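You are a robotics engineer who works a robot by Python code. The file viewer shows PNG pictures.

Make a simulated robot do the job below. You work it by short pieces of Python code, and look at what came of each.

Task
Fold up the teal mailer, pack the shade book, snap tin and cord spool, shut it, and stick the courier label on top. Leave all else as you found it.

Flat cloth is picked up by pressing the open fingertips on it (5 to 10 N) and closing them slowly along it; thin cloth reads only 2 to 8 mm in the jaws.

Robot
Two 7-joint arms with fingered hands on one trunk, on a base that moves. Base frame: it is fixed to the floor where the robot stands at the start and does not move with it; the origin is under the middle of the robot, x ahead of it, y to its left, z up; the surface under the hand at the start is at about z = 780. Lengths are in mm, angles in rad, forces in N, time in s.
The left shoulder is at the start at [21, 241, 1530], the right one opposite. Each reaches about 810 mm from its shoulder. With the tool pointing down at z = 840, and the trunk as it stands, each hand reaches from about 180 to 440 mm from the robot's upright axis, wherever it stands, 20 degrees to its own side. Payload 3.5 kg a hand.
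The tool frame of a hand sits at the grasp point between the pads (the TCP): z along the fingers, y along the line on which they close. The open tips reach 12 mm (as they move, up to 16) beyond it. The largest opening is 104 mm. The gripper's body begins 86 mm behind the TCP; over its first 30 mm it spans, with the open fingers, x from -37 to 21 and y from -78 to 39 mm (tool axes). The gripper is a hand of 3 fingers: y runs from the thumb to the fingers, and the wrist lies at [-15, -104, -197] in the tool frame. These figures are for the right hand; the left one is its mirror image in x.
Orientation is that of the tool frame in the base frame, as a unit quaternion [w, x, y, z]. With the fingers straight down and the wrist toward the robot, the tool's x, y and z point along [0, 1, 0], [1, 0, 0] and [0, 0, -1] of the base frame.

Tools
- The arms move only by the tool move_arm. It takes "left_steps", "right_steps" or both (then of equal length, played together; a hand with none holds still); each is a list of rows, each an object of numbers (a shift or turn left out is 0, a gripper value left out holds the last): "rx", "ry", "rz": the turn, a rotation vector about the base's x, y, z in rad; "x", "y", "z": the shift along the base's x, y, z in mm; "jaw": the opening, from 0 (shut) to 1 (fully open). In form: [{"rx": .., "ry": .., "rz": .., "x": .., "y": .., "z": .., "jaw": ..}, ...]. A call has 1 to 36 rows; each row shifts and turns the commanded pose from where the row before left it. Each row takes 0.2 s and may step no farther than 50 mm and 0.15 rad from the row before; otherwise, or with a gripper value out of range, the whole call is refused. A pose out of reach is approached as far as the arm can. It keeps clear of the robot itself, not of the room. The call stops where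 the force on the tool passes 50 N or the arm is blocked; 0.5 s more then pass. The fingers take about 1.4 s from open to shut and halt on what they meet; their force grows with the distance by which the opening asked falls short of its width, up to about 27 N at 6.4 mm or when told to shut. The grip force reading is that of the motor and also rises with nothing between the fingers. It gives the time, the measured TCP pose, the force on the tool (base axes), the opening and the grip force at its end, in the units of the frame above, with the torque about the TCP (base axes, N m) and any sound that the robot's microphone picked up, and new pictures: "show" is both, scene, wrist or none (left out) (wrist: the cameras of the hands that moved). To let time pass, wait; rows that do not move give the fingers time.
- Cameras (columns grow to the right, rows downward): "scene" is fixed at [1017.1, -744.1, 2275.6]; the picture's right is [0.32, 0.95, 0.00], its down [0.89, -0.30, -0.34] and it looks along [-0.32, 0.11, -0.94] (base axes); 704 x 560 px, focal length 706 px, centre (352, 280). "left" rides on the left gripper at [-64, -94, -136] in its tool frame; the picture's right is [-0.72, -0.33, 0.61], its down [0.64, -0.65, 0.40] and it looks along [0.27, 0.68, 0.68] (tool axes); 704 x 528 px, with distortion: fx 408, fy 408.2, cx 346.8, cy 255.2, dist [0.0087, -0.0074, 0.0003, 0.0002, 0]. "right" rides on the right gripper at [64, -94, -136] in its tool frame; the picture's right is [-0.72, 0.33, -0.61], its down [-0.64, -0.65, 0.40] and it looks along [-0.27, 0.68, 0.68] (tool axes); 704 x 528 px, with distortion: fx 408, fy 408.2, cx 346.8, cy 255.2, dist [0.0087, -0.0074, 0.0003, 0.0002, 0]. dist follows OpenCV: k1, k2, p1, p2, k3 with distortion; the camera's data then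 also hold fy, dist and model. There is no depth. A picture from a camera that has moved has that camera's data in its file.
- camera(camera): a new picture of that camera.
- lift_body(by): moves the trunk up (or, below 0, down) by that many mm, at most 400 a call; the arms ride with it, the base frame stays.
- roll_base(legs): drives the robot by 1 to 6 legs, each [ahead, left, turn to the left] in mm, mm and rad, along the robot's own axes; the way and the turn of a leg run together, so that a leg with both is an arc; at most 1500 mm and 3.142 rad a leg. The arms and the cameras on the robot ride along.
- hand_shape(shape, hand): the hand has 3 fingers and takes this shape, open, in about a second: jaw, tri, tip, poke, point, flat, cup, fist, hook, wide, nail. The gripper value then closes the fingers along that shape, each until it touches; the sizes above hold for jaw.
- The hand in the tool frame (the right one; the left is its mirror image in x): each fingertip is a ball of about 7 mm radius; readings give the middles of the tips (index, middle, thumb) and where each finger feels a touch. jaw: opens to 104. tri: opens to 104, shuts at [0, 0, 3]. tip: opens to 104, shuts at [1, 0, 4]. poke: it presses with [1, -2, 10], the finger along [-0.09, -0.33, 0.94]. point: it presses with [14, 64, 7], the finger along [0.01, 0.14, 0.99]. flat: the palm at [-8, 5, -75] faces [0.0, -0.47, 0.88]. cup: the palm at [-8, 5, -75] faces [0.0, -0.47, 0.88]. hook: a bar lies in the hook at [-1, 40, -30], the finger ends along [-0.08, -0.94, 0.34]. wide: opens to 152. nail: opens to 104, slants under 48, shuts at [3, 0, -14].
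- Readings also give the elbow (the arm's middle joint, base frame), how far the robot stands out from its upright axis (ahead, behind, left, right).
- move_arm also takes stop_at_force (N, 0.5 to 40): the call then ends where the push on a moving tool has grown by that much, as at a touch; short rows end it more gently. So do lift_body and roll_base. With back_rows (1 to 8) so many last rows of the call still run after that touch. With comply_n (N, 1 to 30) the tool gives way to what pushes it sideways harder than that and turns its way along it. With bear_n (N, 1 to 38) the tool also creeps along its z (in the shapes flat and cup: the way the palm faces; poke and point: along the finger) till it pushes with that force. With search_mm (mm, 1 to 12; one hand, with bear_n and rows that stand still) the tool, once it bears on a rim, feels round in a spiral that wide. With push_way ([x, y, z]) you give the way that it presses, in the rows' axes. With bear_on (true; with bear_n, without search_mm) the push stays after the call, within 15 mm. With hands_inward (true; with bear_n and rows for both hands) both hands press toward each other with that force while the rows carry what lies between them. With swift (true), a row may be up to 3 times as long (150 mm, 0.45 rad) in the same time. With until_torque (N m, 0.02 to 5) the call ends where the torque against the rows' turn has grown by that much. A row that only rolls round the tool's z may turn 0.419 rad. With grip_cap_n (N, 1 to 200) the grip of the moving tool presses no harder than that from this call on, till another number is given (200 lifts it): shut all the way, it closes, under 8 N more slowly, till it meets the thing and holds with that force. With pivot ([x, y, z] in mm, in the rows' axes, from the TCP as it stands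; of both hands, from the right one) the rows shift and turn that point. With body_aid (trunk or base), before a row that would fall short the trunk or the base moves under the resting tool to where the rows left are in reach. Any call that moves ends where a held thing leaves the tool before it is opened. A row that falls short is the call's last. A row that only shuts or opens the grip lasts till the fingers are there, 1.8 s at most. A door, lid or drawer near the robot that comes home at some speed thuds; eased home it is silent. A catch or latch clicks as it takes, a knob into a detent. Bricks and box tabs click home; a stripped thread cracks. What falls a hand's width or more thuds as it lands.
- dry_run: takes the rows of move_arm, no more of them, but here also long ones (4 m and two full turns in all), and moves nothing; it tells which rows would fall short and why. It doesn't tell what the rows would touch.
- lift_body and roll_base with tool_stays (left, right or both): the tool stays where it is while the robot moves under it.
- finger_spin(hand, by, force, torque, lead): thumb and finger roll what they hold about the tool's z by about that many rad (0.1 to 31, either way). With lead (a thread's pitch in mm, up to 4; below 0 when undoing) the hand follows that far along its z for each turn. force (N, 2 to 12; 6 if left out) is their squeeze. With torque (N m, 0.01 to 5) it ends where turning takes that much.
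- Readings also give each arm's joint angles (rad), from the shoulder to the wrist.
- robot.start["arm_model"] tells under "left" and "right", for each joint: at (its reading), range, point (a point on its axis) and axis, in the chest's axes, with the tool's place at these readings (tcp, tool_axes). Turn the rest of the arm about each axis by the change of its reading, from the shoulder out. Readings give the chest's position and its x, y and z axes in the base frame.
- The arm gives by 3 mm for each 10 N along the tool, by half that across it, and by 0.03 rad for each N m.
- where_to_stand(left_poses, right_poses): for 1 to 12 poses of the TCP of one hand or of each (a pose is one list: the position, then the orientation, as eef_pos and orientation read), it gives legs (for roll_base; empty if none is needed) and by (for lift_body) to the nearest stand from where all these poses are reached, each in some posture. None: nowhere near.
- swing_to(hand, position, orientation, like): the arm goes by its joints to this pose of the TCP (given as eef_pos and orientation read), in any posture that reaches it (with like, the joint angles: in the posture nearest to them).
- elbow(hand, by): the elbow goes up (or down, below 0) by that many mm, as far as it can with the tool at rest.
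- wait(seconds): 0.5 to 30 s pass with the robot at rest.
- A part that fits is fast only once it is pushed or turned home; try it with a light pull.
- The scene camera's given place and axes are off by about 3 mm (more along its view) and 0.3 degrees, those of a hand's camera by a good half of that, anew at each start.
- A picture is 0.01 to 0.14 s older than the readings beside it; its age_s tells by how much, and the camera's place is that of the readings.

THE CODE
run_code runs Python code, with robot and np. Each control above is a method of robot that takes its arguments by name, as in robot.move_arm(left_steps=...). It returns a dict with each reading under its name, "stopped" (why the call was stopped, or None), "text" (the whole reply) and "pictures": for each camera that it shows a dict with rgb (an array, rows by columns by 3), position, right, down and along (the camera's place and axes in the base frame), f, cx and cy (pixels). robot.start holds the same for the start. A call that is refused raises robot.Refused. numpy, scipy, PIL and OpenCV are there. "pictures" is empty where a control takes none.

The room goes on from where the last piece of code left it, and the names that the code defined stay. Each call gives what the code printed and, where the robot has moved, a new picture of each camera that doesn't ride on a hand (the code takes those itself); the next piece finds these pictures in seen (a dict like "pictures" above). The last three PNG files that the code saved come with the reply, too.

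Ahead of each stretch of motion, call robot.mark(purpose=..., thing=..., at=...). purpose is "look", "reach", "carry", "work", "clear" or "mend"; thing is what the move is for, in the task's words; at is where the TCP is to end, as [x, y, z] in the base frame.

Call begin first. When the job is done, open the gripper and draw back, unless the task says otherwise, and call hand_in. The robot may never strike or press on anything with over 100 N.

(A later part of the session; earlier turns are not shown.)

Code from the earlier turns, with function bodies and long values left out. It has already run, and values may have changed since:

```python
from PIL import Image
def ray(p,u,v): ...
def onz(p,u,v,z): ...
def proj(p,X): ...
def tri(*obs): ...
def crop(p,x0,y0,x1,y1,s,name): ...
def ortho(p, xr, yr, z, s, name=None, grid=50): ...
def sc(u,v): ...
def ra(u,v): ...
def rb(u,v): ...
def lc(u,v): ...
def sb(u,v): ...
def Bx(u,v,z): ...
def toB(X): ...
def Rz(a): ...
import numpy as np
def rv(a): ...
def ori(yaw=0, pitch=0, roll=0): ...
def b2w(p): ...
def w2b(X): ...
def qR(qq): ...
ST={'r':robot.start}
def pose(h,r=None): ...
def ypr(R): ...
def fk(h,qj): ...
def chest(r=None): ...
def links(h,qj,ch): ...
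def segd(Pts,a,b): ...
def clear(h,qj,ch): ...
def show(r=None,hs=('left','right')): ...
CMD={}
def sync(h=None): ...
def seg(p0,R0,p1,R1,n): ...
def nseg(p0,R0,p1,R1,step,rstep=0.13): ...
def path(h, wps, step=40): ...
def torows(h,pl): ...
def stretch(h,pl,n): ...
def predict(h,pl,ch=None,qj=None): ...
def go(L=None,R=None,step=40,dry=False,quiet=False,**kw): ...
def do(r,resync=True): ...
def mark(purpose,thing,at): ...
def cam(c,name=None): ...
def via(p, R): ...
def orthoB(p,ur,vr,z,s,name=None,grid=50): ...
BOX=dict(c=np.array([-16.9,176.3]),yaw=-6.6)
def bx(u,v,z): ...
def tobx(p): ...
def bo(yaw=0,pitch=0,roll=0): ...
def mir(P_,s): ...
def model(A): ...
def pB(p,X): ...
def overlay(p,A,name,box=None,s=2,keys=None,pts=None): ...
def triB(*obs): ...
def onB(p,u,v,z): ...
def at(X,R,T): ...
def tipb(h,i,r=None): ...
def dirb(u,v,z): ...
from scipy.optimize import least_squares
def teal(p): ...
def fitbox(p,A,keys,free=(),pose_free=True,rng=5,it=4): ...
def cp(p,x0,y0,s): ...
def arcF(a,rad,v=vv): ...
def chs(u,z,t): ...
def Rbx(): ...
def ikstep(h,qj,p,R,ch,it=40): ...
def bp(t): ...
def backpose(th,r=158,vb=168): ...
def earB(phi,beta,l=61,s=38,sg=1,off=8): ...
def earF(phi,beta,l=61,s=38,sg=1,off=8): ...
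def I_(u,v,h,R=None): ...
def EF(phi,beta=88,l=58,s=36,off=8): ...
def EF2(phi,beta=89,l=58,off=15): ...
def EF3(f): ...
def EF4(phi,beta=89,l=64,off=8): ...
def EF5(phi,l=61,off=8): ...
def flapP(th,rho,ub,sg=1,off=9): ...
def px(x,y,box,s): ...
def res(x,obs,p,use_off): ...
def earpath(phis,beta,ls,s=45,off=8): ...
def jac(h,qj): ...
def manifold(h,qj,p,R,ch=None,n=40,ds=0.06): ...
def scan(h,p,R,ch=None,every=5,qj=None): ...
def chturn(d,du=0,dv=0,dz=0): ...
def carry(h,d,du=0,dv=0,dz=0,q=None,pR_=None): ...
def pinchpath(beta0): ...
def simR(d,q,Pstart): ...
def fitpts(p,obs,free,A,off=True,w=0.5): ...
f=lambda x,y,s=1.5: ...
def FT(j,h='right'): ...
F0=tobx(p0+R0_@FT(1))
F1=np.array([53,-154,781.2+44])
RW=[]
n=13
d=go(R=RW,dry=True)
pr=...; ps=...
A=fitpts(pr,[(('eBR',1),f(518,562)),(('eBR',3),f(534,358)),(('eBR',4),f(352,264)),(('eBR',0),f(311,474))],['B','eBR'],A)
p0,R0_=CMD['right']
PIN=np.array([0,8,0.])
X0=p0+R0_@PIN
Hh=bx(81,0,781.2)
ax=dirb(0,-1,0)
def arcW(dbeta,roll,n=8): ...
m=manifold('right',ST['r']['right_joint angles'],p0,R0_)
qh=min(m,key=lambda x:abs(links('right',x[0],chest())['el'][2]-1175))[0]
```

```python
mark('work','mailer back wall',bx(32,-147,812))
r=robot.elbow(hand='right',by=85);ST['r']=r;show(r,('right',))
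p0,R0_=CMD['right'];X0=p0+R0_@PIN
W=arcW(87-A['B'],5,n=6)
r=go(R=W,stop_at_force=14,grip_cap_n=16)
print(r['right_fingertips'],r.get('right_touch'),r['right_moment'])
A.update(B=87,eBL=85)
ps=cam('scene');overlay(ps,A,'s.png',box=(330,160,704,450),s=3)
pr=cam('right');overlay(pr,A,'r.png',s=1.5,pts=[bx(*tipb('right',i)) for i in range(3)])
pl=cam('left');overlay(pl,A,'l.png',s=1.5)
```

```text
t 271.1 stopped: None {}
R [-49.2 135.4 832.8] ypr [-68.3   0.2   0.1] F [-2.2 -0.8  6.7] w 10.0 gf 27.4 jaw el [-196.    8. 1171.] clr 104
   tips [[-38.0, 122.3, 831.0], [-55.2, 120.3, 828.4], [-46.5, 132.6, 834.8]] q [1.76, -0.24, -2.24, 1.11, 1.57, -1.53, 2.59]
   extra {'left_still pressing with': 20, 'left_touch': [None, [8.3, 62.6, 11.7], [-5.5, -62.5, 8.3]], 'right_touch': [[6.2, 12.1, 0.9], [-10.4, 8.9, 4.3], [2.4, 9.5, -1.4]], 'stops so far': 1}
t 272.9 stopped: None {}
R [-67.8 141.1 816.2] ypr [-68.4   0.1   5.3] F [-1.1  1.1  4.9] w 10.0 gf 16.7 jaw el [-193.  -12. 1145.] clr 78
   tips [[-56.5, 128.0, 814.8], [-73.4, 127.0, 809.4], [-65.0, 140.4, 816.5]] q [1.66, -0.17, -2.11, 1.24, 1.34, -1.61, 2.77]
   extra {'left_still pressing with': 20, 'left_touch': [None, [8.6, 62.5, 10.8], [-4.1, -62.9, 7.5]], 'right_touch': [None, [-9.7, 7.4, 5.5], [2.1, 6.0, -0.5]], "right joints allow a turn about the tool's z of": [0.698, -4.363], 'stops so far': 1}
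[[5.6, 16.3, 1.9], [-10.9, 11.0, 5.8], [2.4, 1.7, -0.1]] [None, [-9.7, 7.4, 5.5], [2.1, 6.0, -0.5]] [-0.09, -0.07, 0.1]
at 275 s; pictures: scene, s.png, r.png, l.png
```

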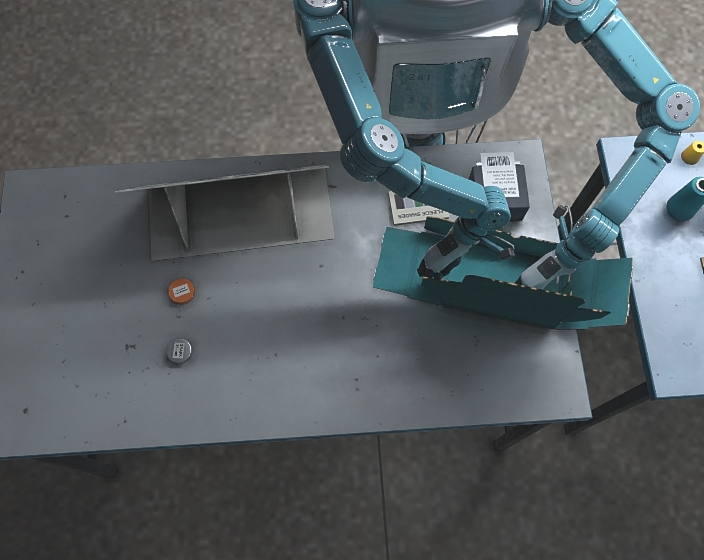

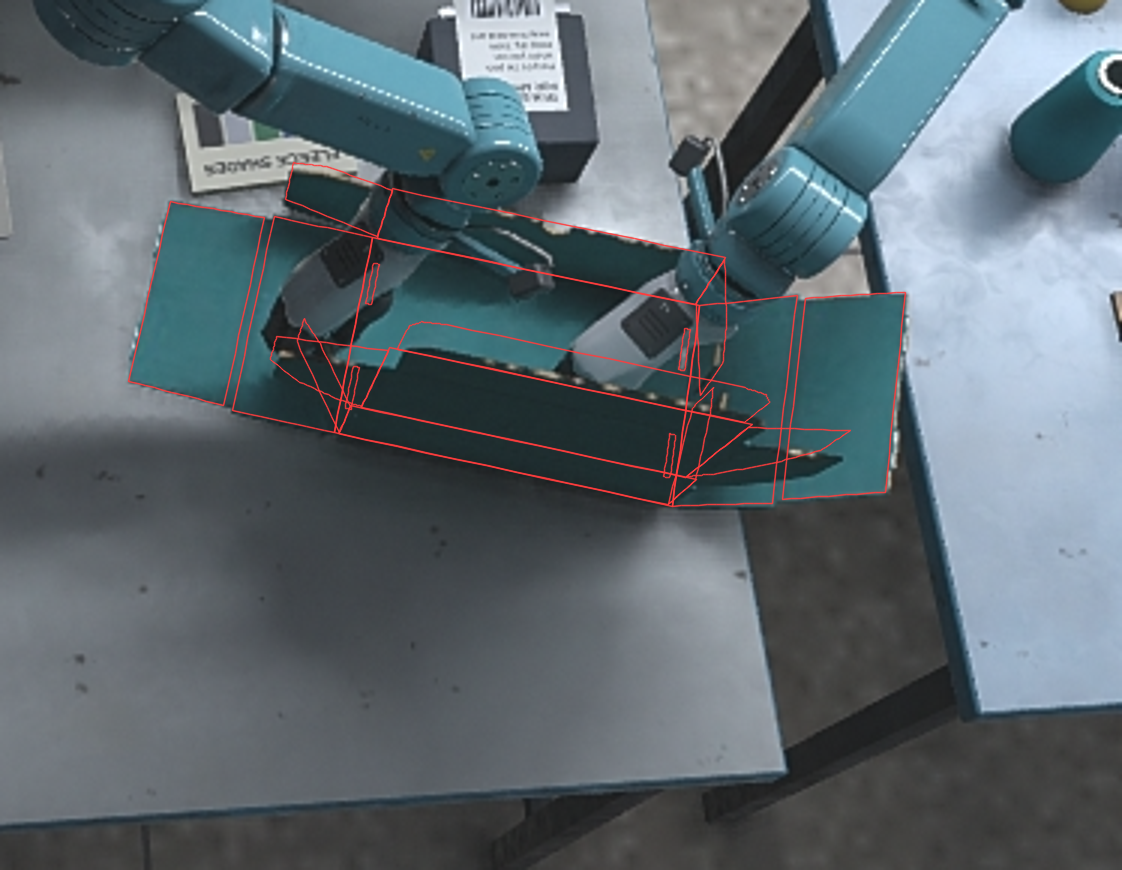

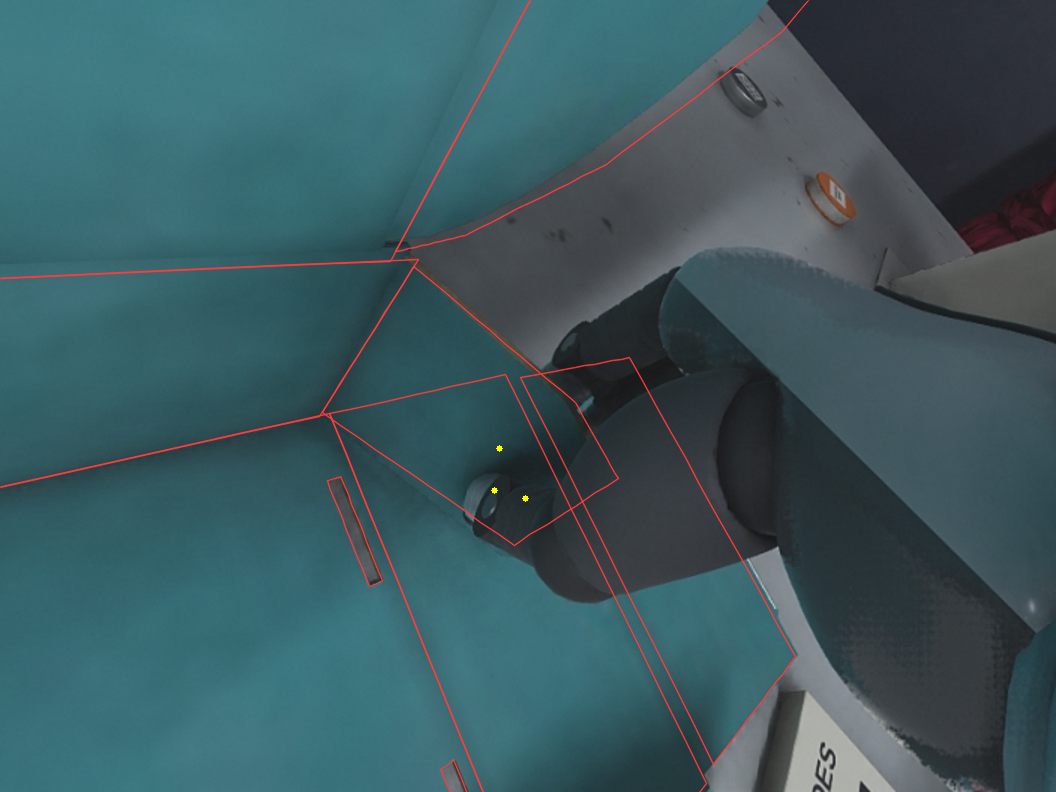

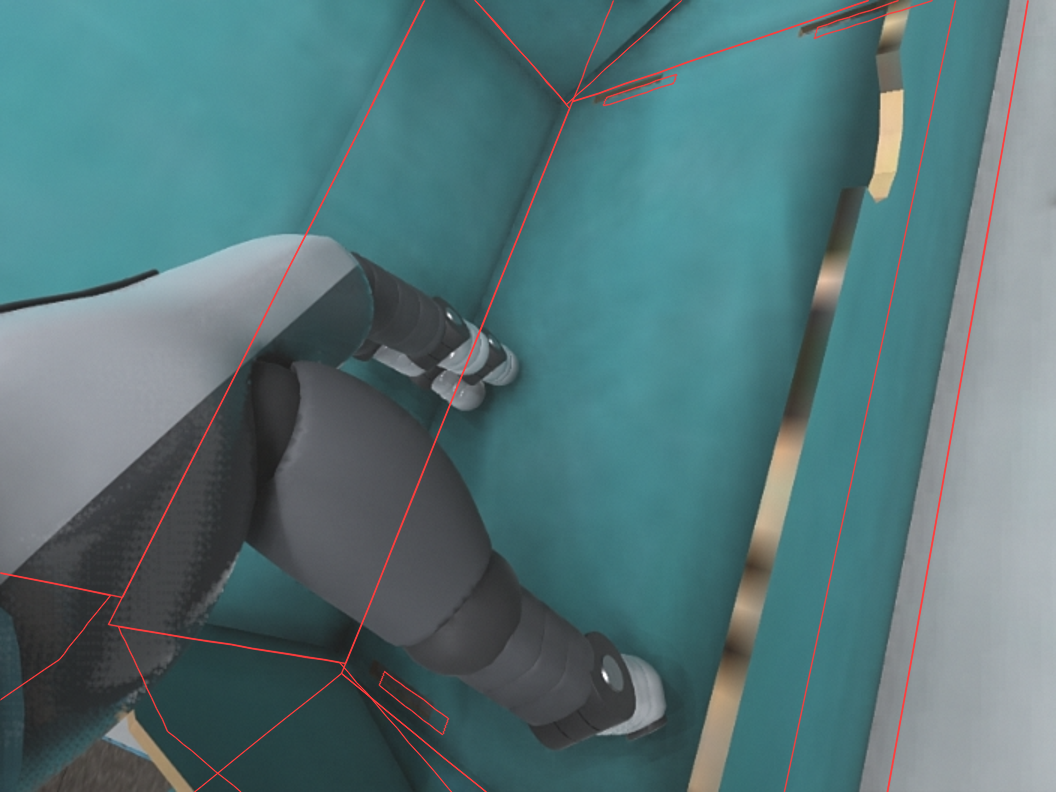

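```python
p0,R0_=CMD['right']
mark('work','mailer back wall (hold upright)',p0-[0,0,8])
r=go(R=[(None,None,0),(p0+dirb(-1.5,0,-2),None,0),(p0+dirb(-3,0,-4),None,0),(None,None,0),(None,None,0),(None,None,0),(None,None,0)],grip_cap_n=27,bear_n=17,bear_on=True,push_way=[0,0,-1])
print(r['right_fingertips'],r.get('right_touch'),r['right_moment'])
A.update(B=89,eBL=88)
ps=cam('scene');overlay(ps,A,'s.png',box=(330,160,704,450),s=3)
pr=cam('right');overlay(pr,A,'r.png',s=1.5,pts=[bx(*tipb('right',i)) for i in range(3)])
pl=cam('left');overlay(pl,A,'l.png',s=1.5)
```

```text
t 276.9 stopped: None {}
R [-71.1 141.8 807.8] ypr [-68.4   0.4   5.4] F [-5.6  2.1 14.9] w 8.9 gf 27.0 jaw el [-197.  -11. 1140.] clr 75
   tips [[-61.3, 131.1, 806.5], [-75.8, 128.0, 801.0], [-68.9, 141.2, 809.5]] q [1.63, -0.18, -2.12, 1.23, 1.32, -1.6, 2.78]
   extra {'left_mean force': [1.39, -0.29, 19.44], 'left_still pressing with': 20, 'left_touch': [None, [8.3, 61.8, 11.4], [-4.9, -61.8, 7.9]], 'right_mean force': [-3.69, 3.05, 14.01], 'right_still pressing with': 17, 'right_touch': [[5.6, 8.7, 1.4], [-9.3, 7.7, 5.3], [2.0, 6.5, -1.9]], "right joints allow a turn about the tool's z of": [0.698, -4.189], 'stops so far': 1}
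[[5.0, 13.6, 1.9], [-10.1, 11.1, 6.0], [1.9, 1.4, -1.5]] [[5.6, 8.7, 1.4], [-9.3, 7.7, 5.3], [2.0, 6.5, -1.9]] [-0.3, -0.12, 0.16]
at 279 s; pictures: scene, s.png, r.png, l.png
```

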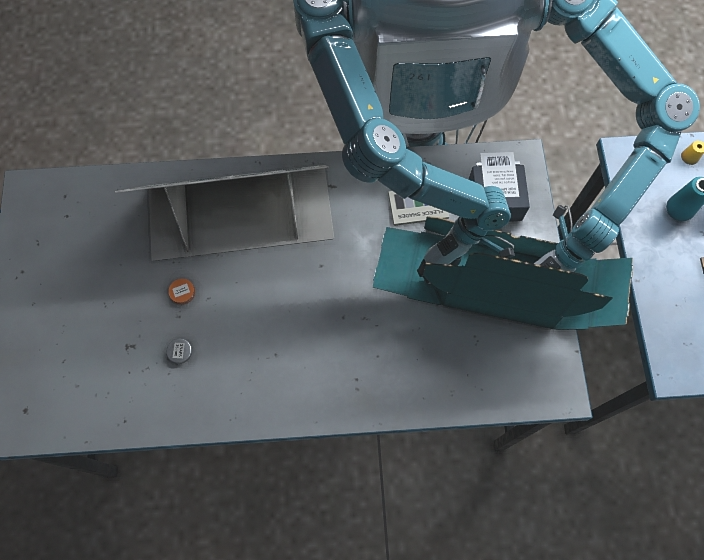

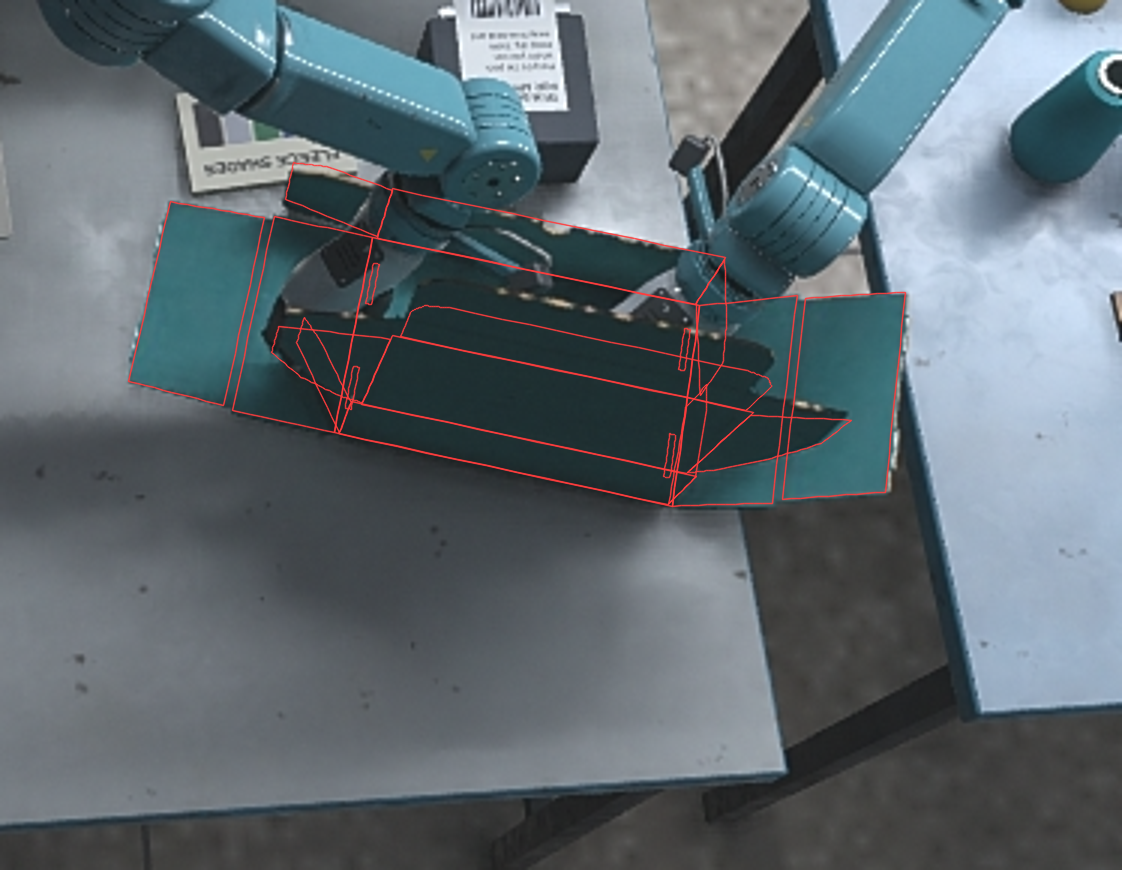

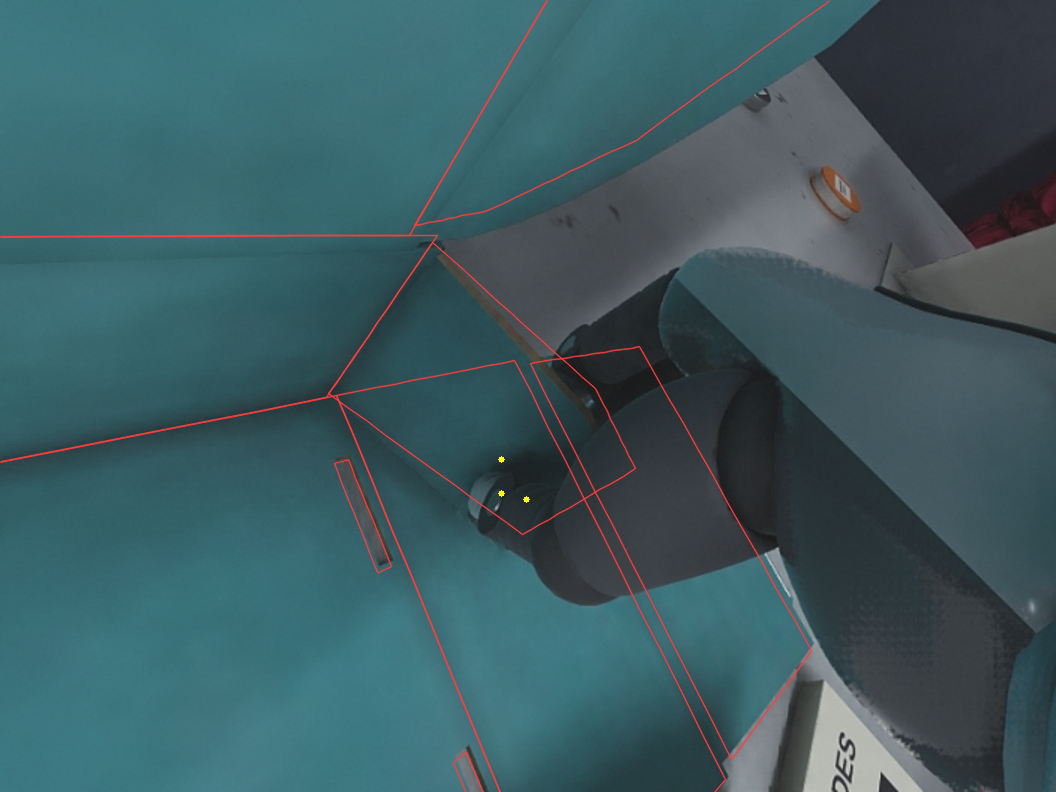

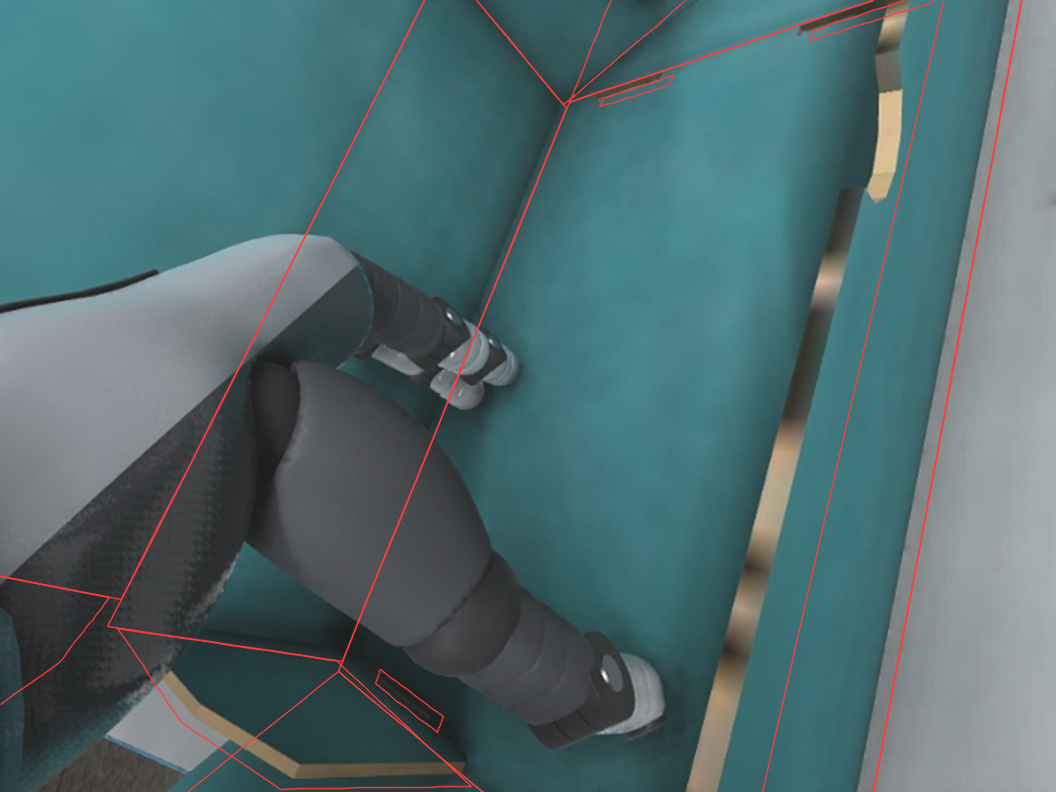

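```python
def enh(p,name,box=None,s=2,g=0.6):
    h,w=p['rgb'].shape[:2];x0,y0,x1,y1=box or (0,0,w,h)
    a=p['rgb'][y0:y1,x0:x1].astype(float);lo,hi=np.percentile(a,0.5),np.percentile(a,99.5)
    a=(((a-lo)/(hi-lo)).clip(0,1)**g*255).astype(np.uint8)
    Image.fromarray(a).resize((int((x1-x0)*s),int((y1-y0)*s)),Image.BICUBIC).save(name)
enh(ps,'s.png',box=(400,225,650,345),s=5.5)
enh(pr,'r.png',box=(0,0,600,400),s=2.3,g=0.8)
enh(pl,'l.png',box=(0,300,400,528),s=3.3,g=0.7)
```

```text
at 279 s; pictures: s.png, r.png, l.png
```

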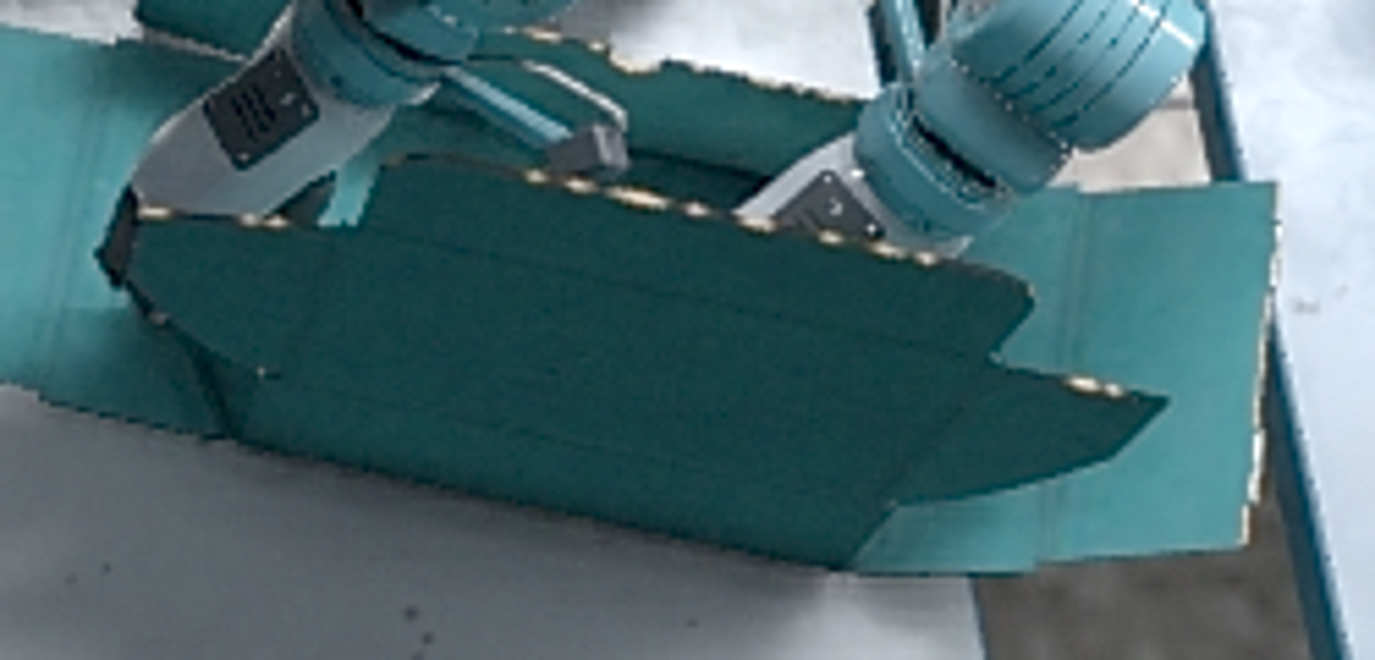

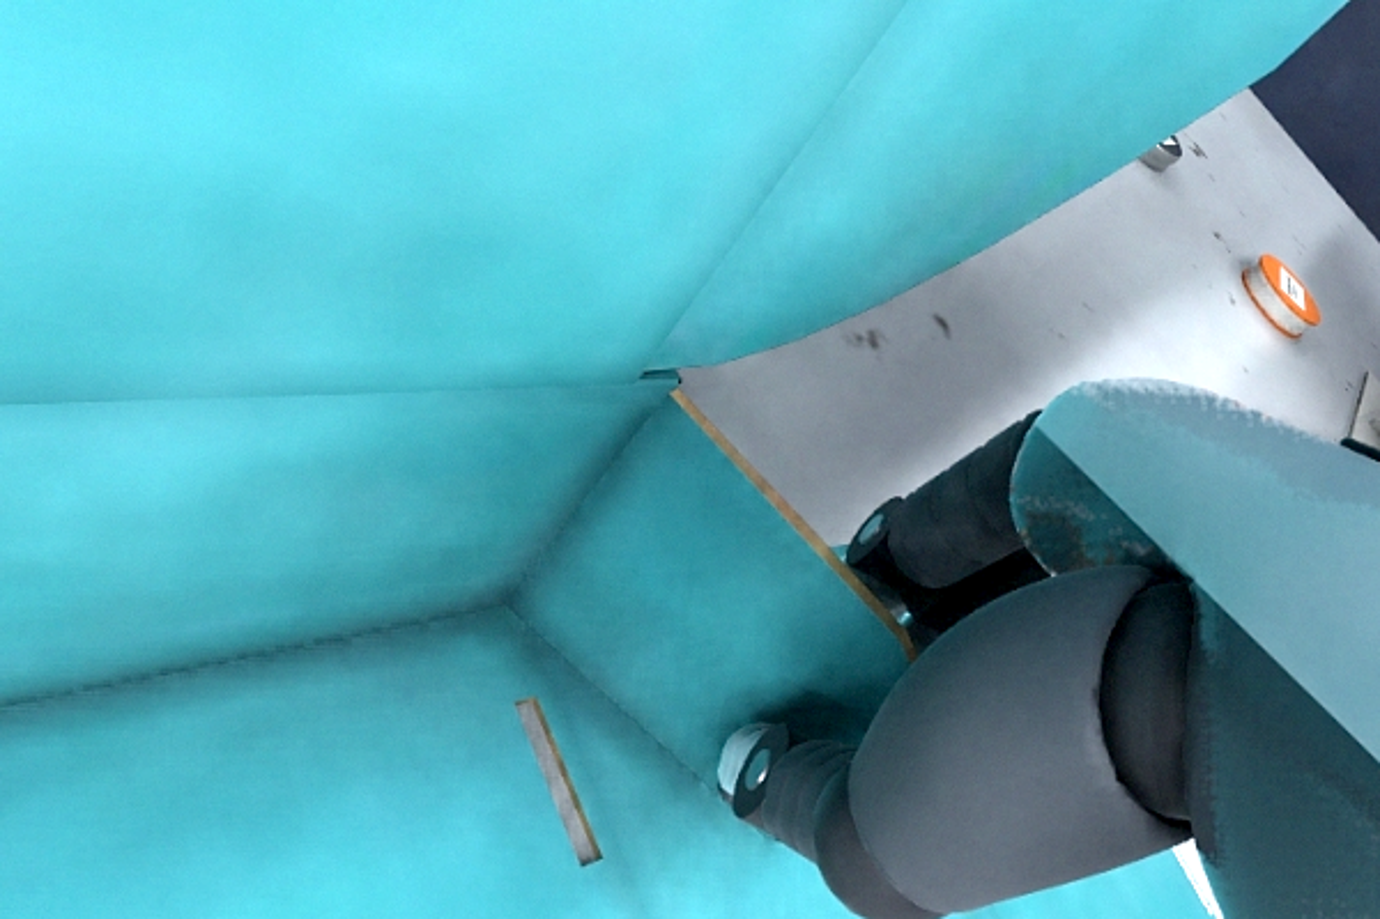

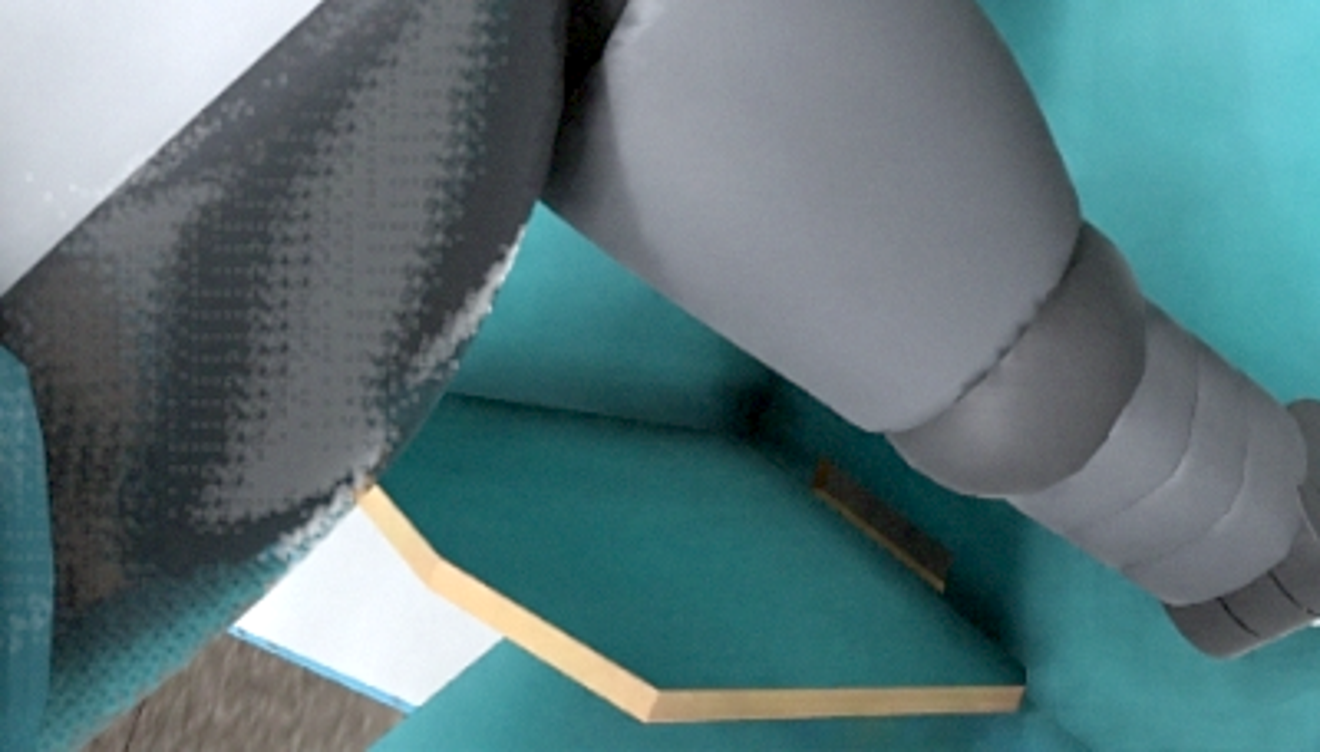

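```python
bs=(400,225,650,345);g=lambda x,y:px(x,y,bs,5.5)
A.update(B=90,lid=0,dL=5,dR=0,tuck=0,eBR=60)
obs=[(('dR',4),g(136,208)),(('dL',4),g(1168,398)),(('dL',3),g(1115,455)),(('tuck',0),g(360,226)),(('tuck',7),g(990,358)),(('B',2),g(890,505)),(('base',2),g(850,570)),(('base',1),g(238,440)),(('B',1),g(262,374)),(('oL',2),g(1033,572)),(('iL',2),g(1246,542)),(('iL',3),g(1278,182))]
A2=fitpts(ps,obs,['B','lid','dL','dR','oL'],A,w=1)
overlay(ps,A2,'s.png',box=bs,s=5.5)
g=lambda x,y:px(x,y,(0,0),2.3)
obs=[(('B',1),g(680,378)),(('eBR',4),g(675,392)),(('B',0),g(506,603)),(('eBR',3),g(905,640)),(('dR',3),g(1277,70)),(('slotR1',2),g(532,700)),(('slotR1',3),g(601,858))]
A3=fitpts(pr,obs,['B','lid','eBR'],A,w=1)
overlay(pr,A3,'r.png',box=(0,0,600,400),s=2.3)
```

```text
{'B': np.float64(90.9), 'lid': np.float64(0.0), 'dL': np.float64(10.5), 'dR': np.float64(1.2), 'oL': np.float64(40.9), 'du': np.float64(0.0), 'dv': np.float64(0.3), 'dz': np.float64(-0.3)} [-0.5 -0.1  2.1  0.2  1.6 -0.5 -0.9 -0.2 -0.5  0.2  0.6  0.7 -0.4  0.
 -1.9 -0.7 -0.2 -0.2 -0.  -1.  -0.8  1.2  0.1  0.   0.   0.3 -0.3]
{'B': np.float64(91.6), 'lid': np.float64(-0.3), 'eBR': np.float64(60.8), 'du': np.float64(1.7), 'dv': np.float64(-2.6), 'dz': np.float64(-3.1)} [ 0.1  2.3 -1.1  0.5 -0.9  1.5 -3.2 -1.8  2.7 -1.9  2.1 -0.4  0.5  0.5
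  1.7 -2.6 -3.1]
at 279 s; pictures: s.png, r.png
```

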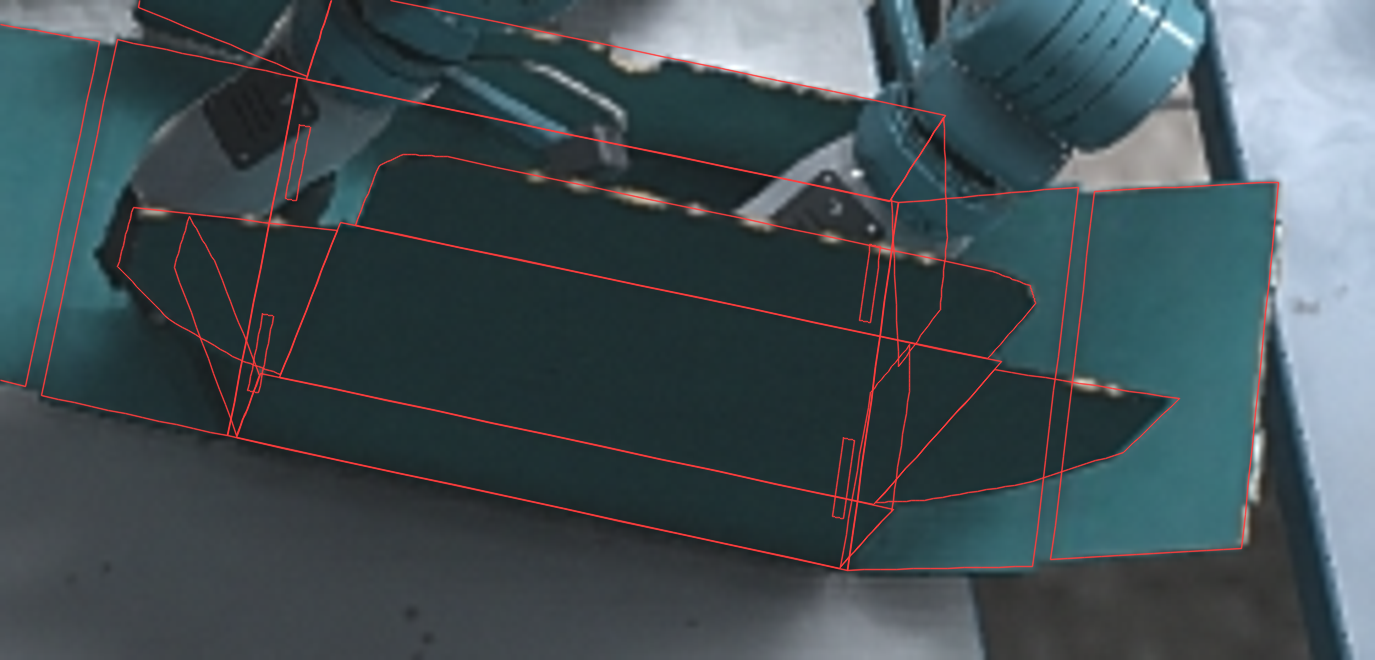

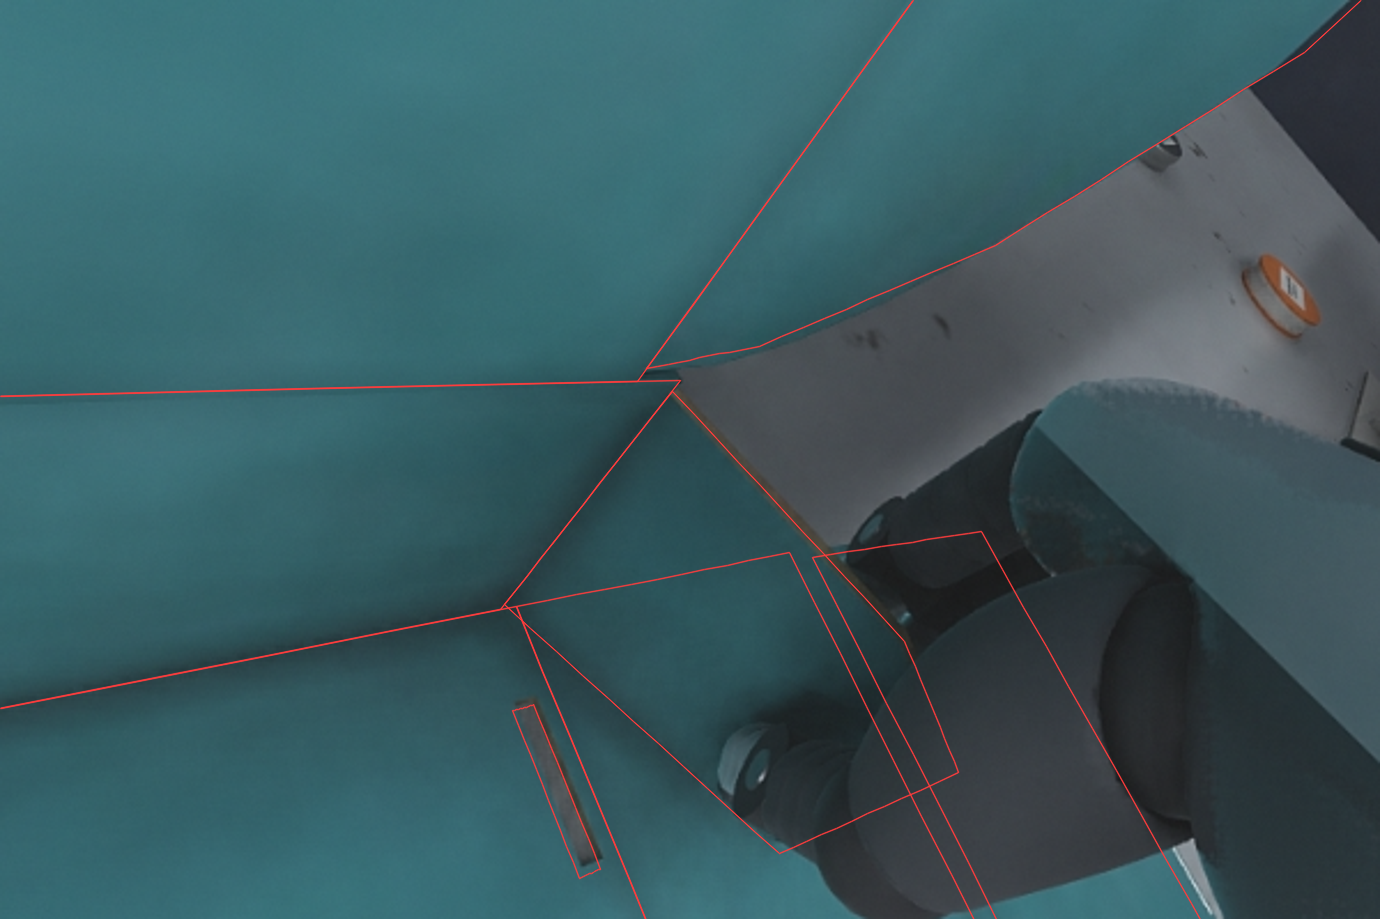

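```python
A=A2;A['eBR']=61;sync('left')
pL=CMD['left'][0]
RLl=bo(-18,35);TF=FT(0.7,'left')
def lidP(g,v=25,rad=198,off=8):
    t=np.radians(g);return bx(80+rad*np.sin(t)-off*np.cos(t),v,781.2+77+rad*np.cos(t)+off*np.sin(t))
LW=[(pL+[0,0,14],None,None),(pL+dirb(-6,6,60),None,0.7,25),(pL+dirb(-12,6,130),bo(-35,10),0.7,35),(at(lidP(-7),RLl,TF),RLl,0.7,35)]
LW2=[(at(lidP(g),RLl,TF),RLl,None) for g in (0,5,10,15,20,25,30,35)]
d=go(L=LW+LW2,dry=True)
q=ST['r']['left_joint angles'];LR=links('right',ST['r']['right_joint angles'],chest())
for p,R_,j in path('left',LW+LW2):
    q,e=ikstep('left',q,p,R_,chest());Lk=links('left',q,chest())
    print((tobx(Lk['tcp'])-[0,0,781.2]).round(),'cam',(tobx(Lk['cam'])-[0,0,781.2]).round(),'min to R',round(min(np.linalg.norm(Lk[a]-LR[b]) for a in ('cam','palm','tcp','wr') for b in ('cam','palm','wr'))),q.round(2))
```

```text
left pred clr [463, 461, 458, 457, 457, 456, 450, 440, 432, 425, 420, 418, 416, 414, 412, 411, 411, 411, 412] maxerr 3 elbow [-305.  444.  963.] q [ 0.81  0.2  -0.21  1.59 -2.37  1.    2.79] sh-wr 448
19 rows; every row is in reach
left fingertips at the last pose, as now bent (base frame): [[787.0, -336.0, 1017.0], [801.0, -328.0, 1019.0], [728.0, -260.0, 957.0]]
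[ 7. 51. 25.] cam [-109.   65.  159.] min to R 119 [ 1.23  0.81 -1.45  1.55 -1.66  0.69  2.75]
[ 4. 54. 48.] cam [-112.   68.  182.] min to R 116 [ 1.26  0.85 -1.44  1.61 -1.66  0.73  2.78]
[ 1. 57. 71.] cam [-115.   71.  205.] min to R 119 [ 1.3   0.88 -1.42  1.65 -1.64  0.77  2.8 ]
[-1. 57. 95.] cam [-122.   71.  223.] min to R 121 [ 1.31  0.93 -1.4   1.72 -1.65  0.75  2.86]
[ -3.  57. 118.] cam [-129.   72.  241.] min to R 109 [ 1.32  0.98 -1.38  1.79 -1.65  0.73  2.91]
[ -5.  57. 141.] cam [-136.   72.  259.] min to R 101 [ 1.34  1.03 -1.35  1.85 -1.66  0.71  2.97]
[ -0.  55. 162.] cam [-144.   67.  265.] min to R 95 [ 1.13  1.03 -1.08  1.93 -1.8   0.74  3.  ]
[  2.  49. 185.] cam [-149.   56.  278.] min to R 91 [ 0.71  0.81 -0.47  2.   -2.    1.02  3.  ]
[  5.  43. 207.] cam [-152.   44.  289.] min to R 92 [ 0.59  0.61 -0.22  2.07 -2.13  1.17  3.  ]
[  8.  39. 229.] cam [-154.   33.  299.] min to R 100 [ 0.54  0.48 -0.11  2.14 -2.23  1.22  3.  ]
[ 11.  34. 251.] cam [-156.   21.  308.] min to R 111 [ 0.52  0.36 -0.04  2.2  -2.33  1.25  3.  ]
[ 36.  34. 253.] cam [-132.   21.  310.] min to R 115 [ 0.59  0.33 -0.08  2.11 -2.35  1.23  2.99]
[ 53.  34. 253.] cam [-114.   21.  310.] min to R 120 [ 0.63  0.31 -0.1   2.04 -2.36  1.21  2.97]
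[ 70.  34. 251.] cam [-97.  21. 309.] min to R 126 [ 0.67  0.3  -0.13  1.97 -2.37  1.19  2.95]
[ 87.  34. 248.] cam [-80.  21. 306.] min to R 132 [ 0.7   0.28 -0.15  1.9  -2.37  1.16  2.92]
[104.  34. 244.] cam [-63.  21. 301.] min to R 129 [ 0.73  0.26 -0.16  1.83 -2.38  1.12  2.89]
[120.  34. 238.] cam [-47.  21. 295.] min to R 127 [ 0.76  0.24 -0.18  1.75 -2.38  1.09  2.86]
[136.  34. 230.] cam [-32.  21. 288.] min to R 125 [ 0.79  0.22 -0.19  1.67 -2.38  1.05  2.83]
[151.  34. 222.] cam [-17.  21. 279.] min to R 125 [ 0.81  0.2  -0.21  1.59 -2.37  1.    2.79]
at 281 s; pictures: scene
```

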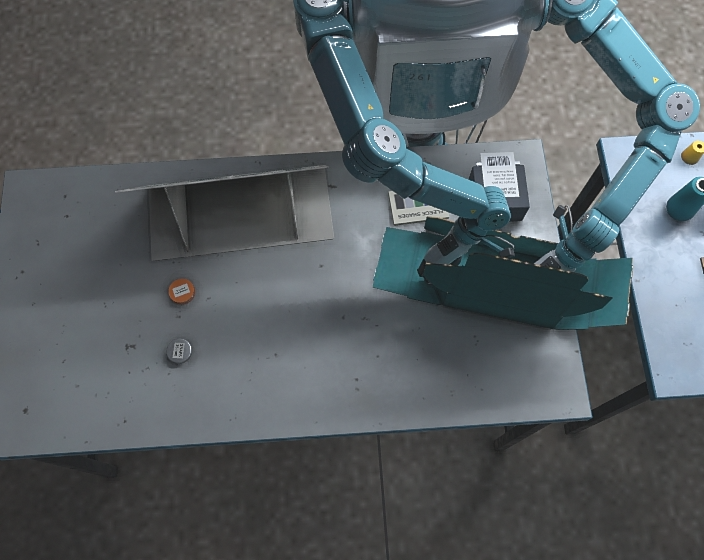

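```python
def sim(h,W,q=None,every=1,pr_=True):
    q=ST['r'][h+'_joint angles'] if q is None else q;o='right' if h=='left' else 'left';LR=links(o,ST['r'][o+'_joint angles'],chest());P_=path(h,W)
    for k,(p,R_,j) in enumerate(P_):
        q,e=ikstep(h,q,p,R_,chest());Lk=links(h,q,chest())
        if pr_ and (k%every==0 or k==len(P_)-1): print(k,(tobx(Lk['tcp'])-[0,0,781.2]).round(),'camB',Lk['cam'].round(),'el',Lk['el'].round(),'toOther',round(min(np.linalg.norm(Lk[a]-LR[b]) for a in ('cam','palm','tcp','wr') for b in ('cam','palm','wr'))),'sw',round(np.linalg.norm(Lk['sh']-Lk['wr'])),'clr',round(clear(h,q,chest())),'e',round(e),q.round(2))
    return q
def rollW(h,sg,spec):
    out=[]
    for v,hh,u,yw,pt,j in spec:
        R_=bo(yw*sg,pt);out.append((at(bx(u,v*sg,781.2+hh),R_,FT(j,h)),R_,j))
    return out
def rp(psi,r=58,off=8): t=np.radians(psi);return (122.5+r*np.cos(t)+off*np.sin(t),77+r*np.sin(t)-off*np.cos(t))
def ep(th): t=np.radians(th);return (126+158*np.cos(t)+10,158*np.sin(t)-21)
S2a=[(*ep(th),u,yw,pt,0.7) for th,u,yw,pt in [(47,-10,-42,30),(54,-8,-46,30),(61,-6,-50,30),(68,-4,-55,30)]]+[(166,132,-2,-60,30,.7),(148,137,0,-65,29,.7),(130,138,0,-70,28,.7),(112,136,0,-75,26,.7)]
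S2b=[(*rp(ps_),0,yw,pt,j) for ps_,yw,pt,j in [(125,-79,22,.7),(140,-83,17,.7),(155,-87,12,.7),(170,-90,7,.7),(185,-90,3,.68),(200,-90,0,.64),(215,-90,0,.57),(230,-90,0,.47),(243,-90,0,.35),(254,-90,0,.24),(263,-90,0,.15)]]
S2pre=[(285,150,-15,-40,30,.7),(270,82,-12,-40,30,.7)]
for yw,pt,vv in [(-50,25,55),(-60,15,55)]:
    RLl=bo(yw,pt);print('---',yw,pt)
    LW=[(pL+[0,0,14],None,None),(pL+dirb(-6,10,60),None,0.7,25),(pL+dirb(-10,20,130),bo(yw,10),0.7,35),(at(lidP(-7,vv),RLl,TF),RLl,0.7,35)]
    LW2=[(at(lidP(g,vv),RLl,TF),RLl,None) for g in (0,10,20,28,35)]
    sim('left',LW+LW2+[(at(lidP(-10,100),RLl,TF),RLl,None)]+rollW('left',1,S2pre+S2a+S2b),every=3)
```

```text
--- -50 25
0 [ 7. 51. 25.] camB [-150.  381.  940.] el [-314.  589. 1076.] toOther 119 sw 455 clr 463 e 0 [ 1.23  0.81 -1.45  1.55 -1.66  0.69  2.75]
3 [ 0. 65. 95.] camB [-154.  407. 1004.] el [-328.  611. 1104.] toOther 127 sw 436 clr 466 e 0 [ 1.31  0.92 -1.38  1.65 -1.51  0.79  2.65]
6 [  3.  75. 170.] camB [-150.  446. 1061.] el [-341.  625. 1117.] toOther 114 sw 440 clr 467 e 0 [ 1.33  0.99 -1.23  1.63 -1.2   0.88  2.36]
9 [ 20.  85. 257.] camB [-140.  469. 1122.] el [-343.  629. 1130.] toOther 153 sw 451 clr 471 e 0 [ 1.37  1.01 -1.09  1.57 -1.    0.93  2.27]
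12 [112.  85. 251.] camB [ -50.  445. 1115.] el [-268.  558. 1130.] toOther 179 sw 530 clr 494 e 0 [ 1.47  0.67 -1.11  1.06 -1.02  1.06  2.11]
15 [122.  96. 235.] camB [ -38.  454. 1100.] el [-260.  546. 1126.] toOther 186 sw 544 clr 508 e 0 [ 1.46  0.62 -1.1   0.93 -1.    1.09  2.02]
18 [ 10. 130. 255.] camB [-138.  515. 1120.] el [-353.  635. 1129.] toOther 190 sw 470 clr 514 e 0 [ 1.34  1.04 -1.04  1.46 -0.93  1.04  2.14]
21 [-19. 219. 193.] camB [-153.  601. 1052.] el [-383.  646. 1110.] toOther 261 sw 505 clr 517 e 0 [ 1.14  1.12 -0.97  1.25 -0.76  1.09  1.81]
24 [-47. 308. 131.] camB [-167.  685.  983.] el [-366.  630. 1088.] toOther 354 sw 561 clr 517 e 0 [ 1.08  1.02 -0.92  0.74 -0.65  1.31  1.49]
27 [-41. 268.  76.] camB [-169.  650.  928.] el [-370.  621. 1061.] toOther 325 sw 555 clr 517 e 0 [ 0.95  0.97 -0.92  0.81 -0.62  1.21  1.41]
30 [-29. 226. 107.] camB [-144.  634.  959.] el [-340.  608. 1072.] toOther 274 sw 558 clr 517 e 0 [ 1.09  0.89 -0.97  0.79 -0.7   1.39  1.43]
33 [-16. 167. 121.] camB [-112.  596.  978.] el [-306.  582. 1079.] toOther 212 sw 559 clr 517 e 0 [ 1.21  0.77 -1.05  0.77 -0.79  1.53  1.42]
36 [ -8. 125. 111.] camB [-83. 550. 995.] el [-278.  556. 1090.] toOther 174 sw 555 clr 517 e 0 [ 1.31  0.67 -1.16  0.82 -0.96  1.57  1.44]
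39 [ -2. 106.  81.] camB [-73. 508. 993.] el [-267.  543. 1094.] toOther 169 sw 543 clr 512 e 0 [ 1.35  0.62 -1.28  0.95 -1.15  1.49  1.49]
42 [ -3. 110.  41.] camB [-74. 505. 958.] el [-265.  533. 1080.] toOther 171 sw 549 clr 516 e 0 [ 1.31  0.58 -1.31  0.89 -1.2   1.43  1.44]
45 [ -3. 122.  24.] camB [-71. 516. 941.] el [-262.  523. 1075.] toOther 186 sw 559 clr 514 e 0 [ 1.29  0.54 -1.31  0.77 -1.2   1.44  1.36]
--- -60 15
0 [ 7. 51. 25.] camB [-150.  381.  940.] el [-314.  589. 1076.] toOther 119 sw 455 clr 463 e 0 [ 1.23  0.81 -1.45  1.55 -1.66  0.69  2.75]
3 [ 0. 65. 95.] camB [-150.  414. 1005.] el [-325.  608. 1102.] toOther 127 sw 443 clr 467 e 0 [ 1.31  0.91 -1.37  1.62 -1.44  0.83  2.55]
6 [  4.  76. 172.] camB [-131.  460. 1068.] el [-320.  609. 1118.] toOther 115 sw 466 clr 469 e 0 [ 1.37  0.9  -1.22  1.49 -1.12  1.07  2.17]
9 [ 24.  91. 265.] camB [-110.  477. 1153.] el [-303.  601. 1150.] toOther 163 sw 489 clr 478 e 0 [ 1.52  0.86 -1.15  1.35 -1.04  1.24  2.19]
12 [117.  91. 258.] camB [ -21.  453. 1146.] el [-229.  499. 1169.] toOther 189 sw 569 clr 501 e 0 [ 1.64  0.45 -1.17  0.64 -1.06  1.39  1.92]
15 [126. 102. 243.] camB [  -8.  462. 1131.] el [-214.  458. 1178.] toOther 196 sw 582 clr 496 e 0 [ 1.67  0.3  -1.17  0.29 -1.06  1.47  1.74]
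18 [ 14. 136. 263.] camB [-108.  523. 1151.] el [-310.  607. 1150.] toOther 199 sw 506 clr 517 e 0 [ 1.51  0.89 -1.12  1.24 -1.01  1.33  2.08]
21 [-16. 222. 197.] camB [-139.  607. 1067.] el [-360.  637. 1119.] toOther 264 sw 518 clr 517 e 0 [ 1.27  1.06 -1.04  1.15 -0.84  1.22  1.82]
24 [-47. 308. 131.] camB [-167.  685.  983.] el [-366.  631. 1089.] toOther 354 sw 561 clr 517 e 0 [ 1.09  1.02 -0.95  0.74 -0.64  1.3   1.48]
27 [-41. 268.  76.] camB [-169.  650.  928.] el [-369.  622. 1062.] toOther 325 sw 555 clr 517 e 0 [ 0.96  0.97 -0.94  0.81 -0.61  1.2   1.4 ]
30 [-29. 226. 107.] camB [-144.  634.  959.] el [-340.  608. 1073.] toOther 274 sw 558 clr 517 e 0 [ 1.1   0.9  -1.    0.79 -0.69  1.38  1.42]
33 [-16. 167. 121.] camB [-112.  596.  978.] el [-305.  582. 1080.] toOther 212 sw 559 clr 517 e 0 [ 1.22  0.77 -1.07  0.77 -0.78  1.53  1.42]
36 [ -8. 125. 111.] camB [-83. 550. 995.] el [-278.  557. 1091.] toOther 174 sw 555 clr 517 e 0 [ 1.32  0.67 -1.18  0.82 -0.95  1.56  1.43]
39 [ -2. 106.  81.] camB [-73. 508. 993.] el [-267.  543. 1095.] toOther 169 sw 543 clr 512 e 0 [ 1.36  0.62 -1.3   0.95 -1.14  1.48  1.49]
42 [ -3. 110.  41.] camB [-74. 505. 958.] el [-265.  533. 1082.] toOther 171 sw 549 clr 516 e 0 [ 1.32  0.58 -1.33  0.89 -1.18  1.42  1.44]
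45 [ -3. 122.  24.] camB [-71. 516. 941.] el [-261.  523. 1076.] toOther 186 sw 559 clr 514 e 0 [ 1.3   0.54 -1.33  0.77 -1.18  1.43  1.35]
at 281 s; pictures: none, as the robot has not moved
```

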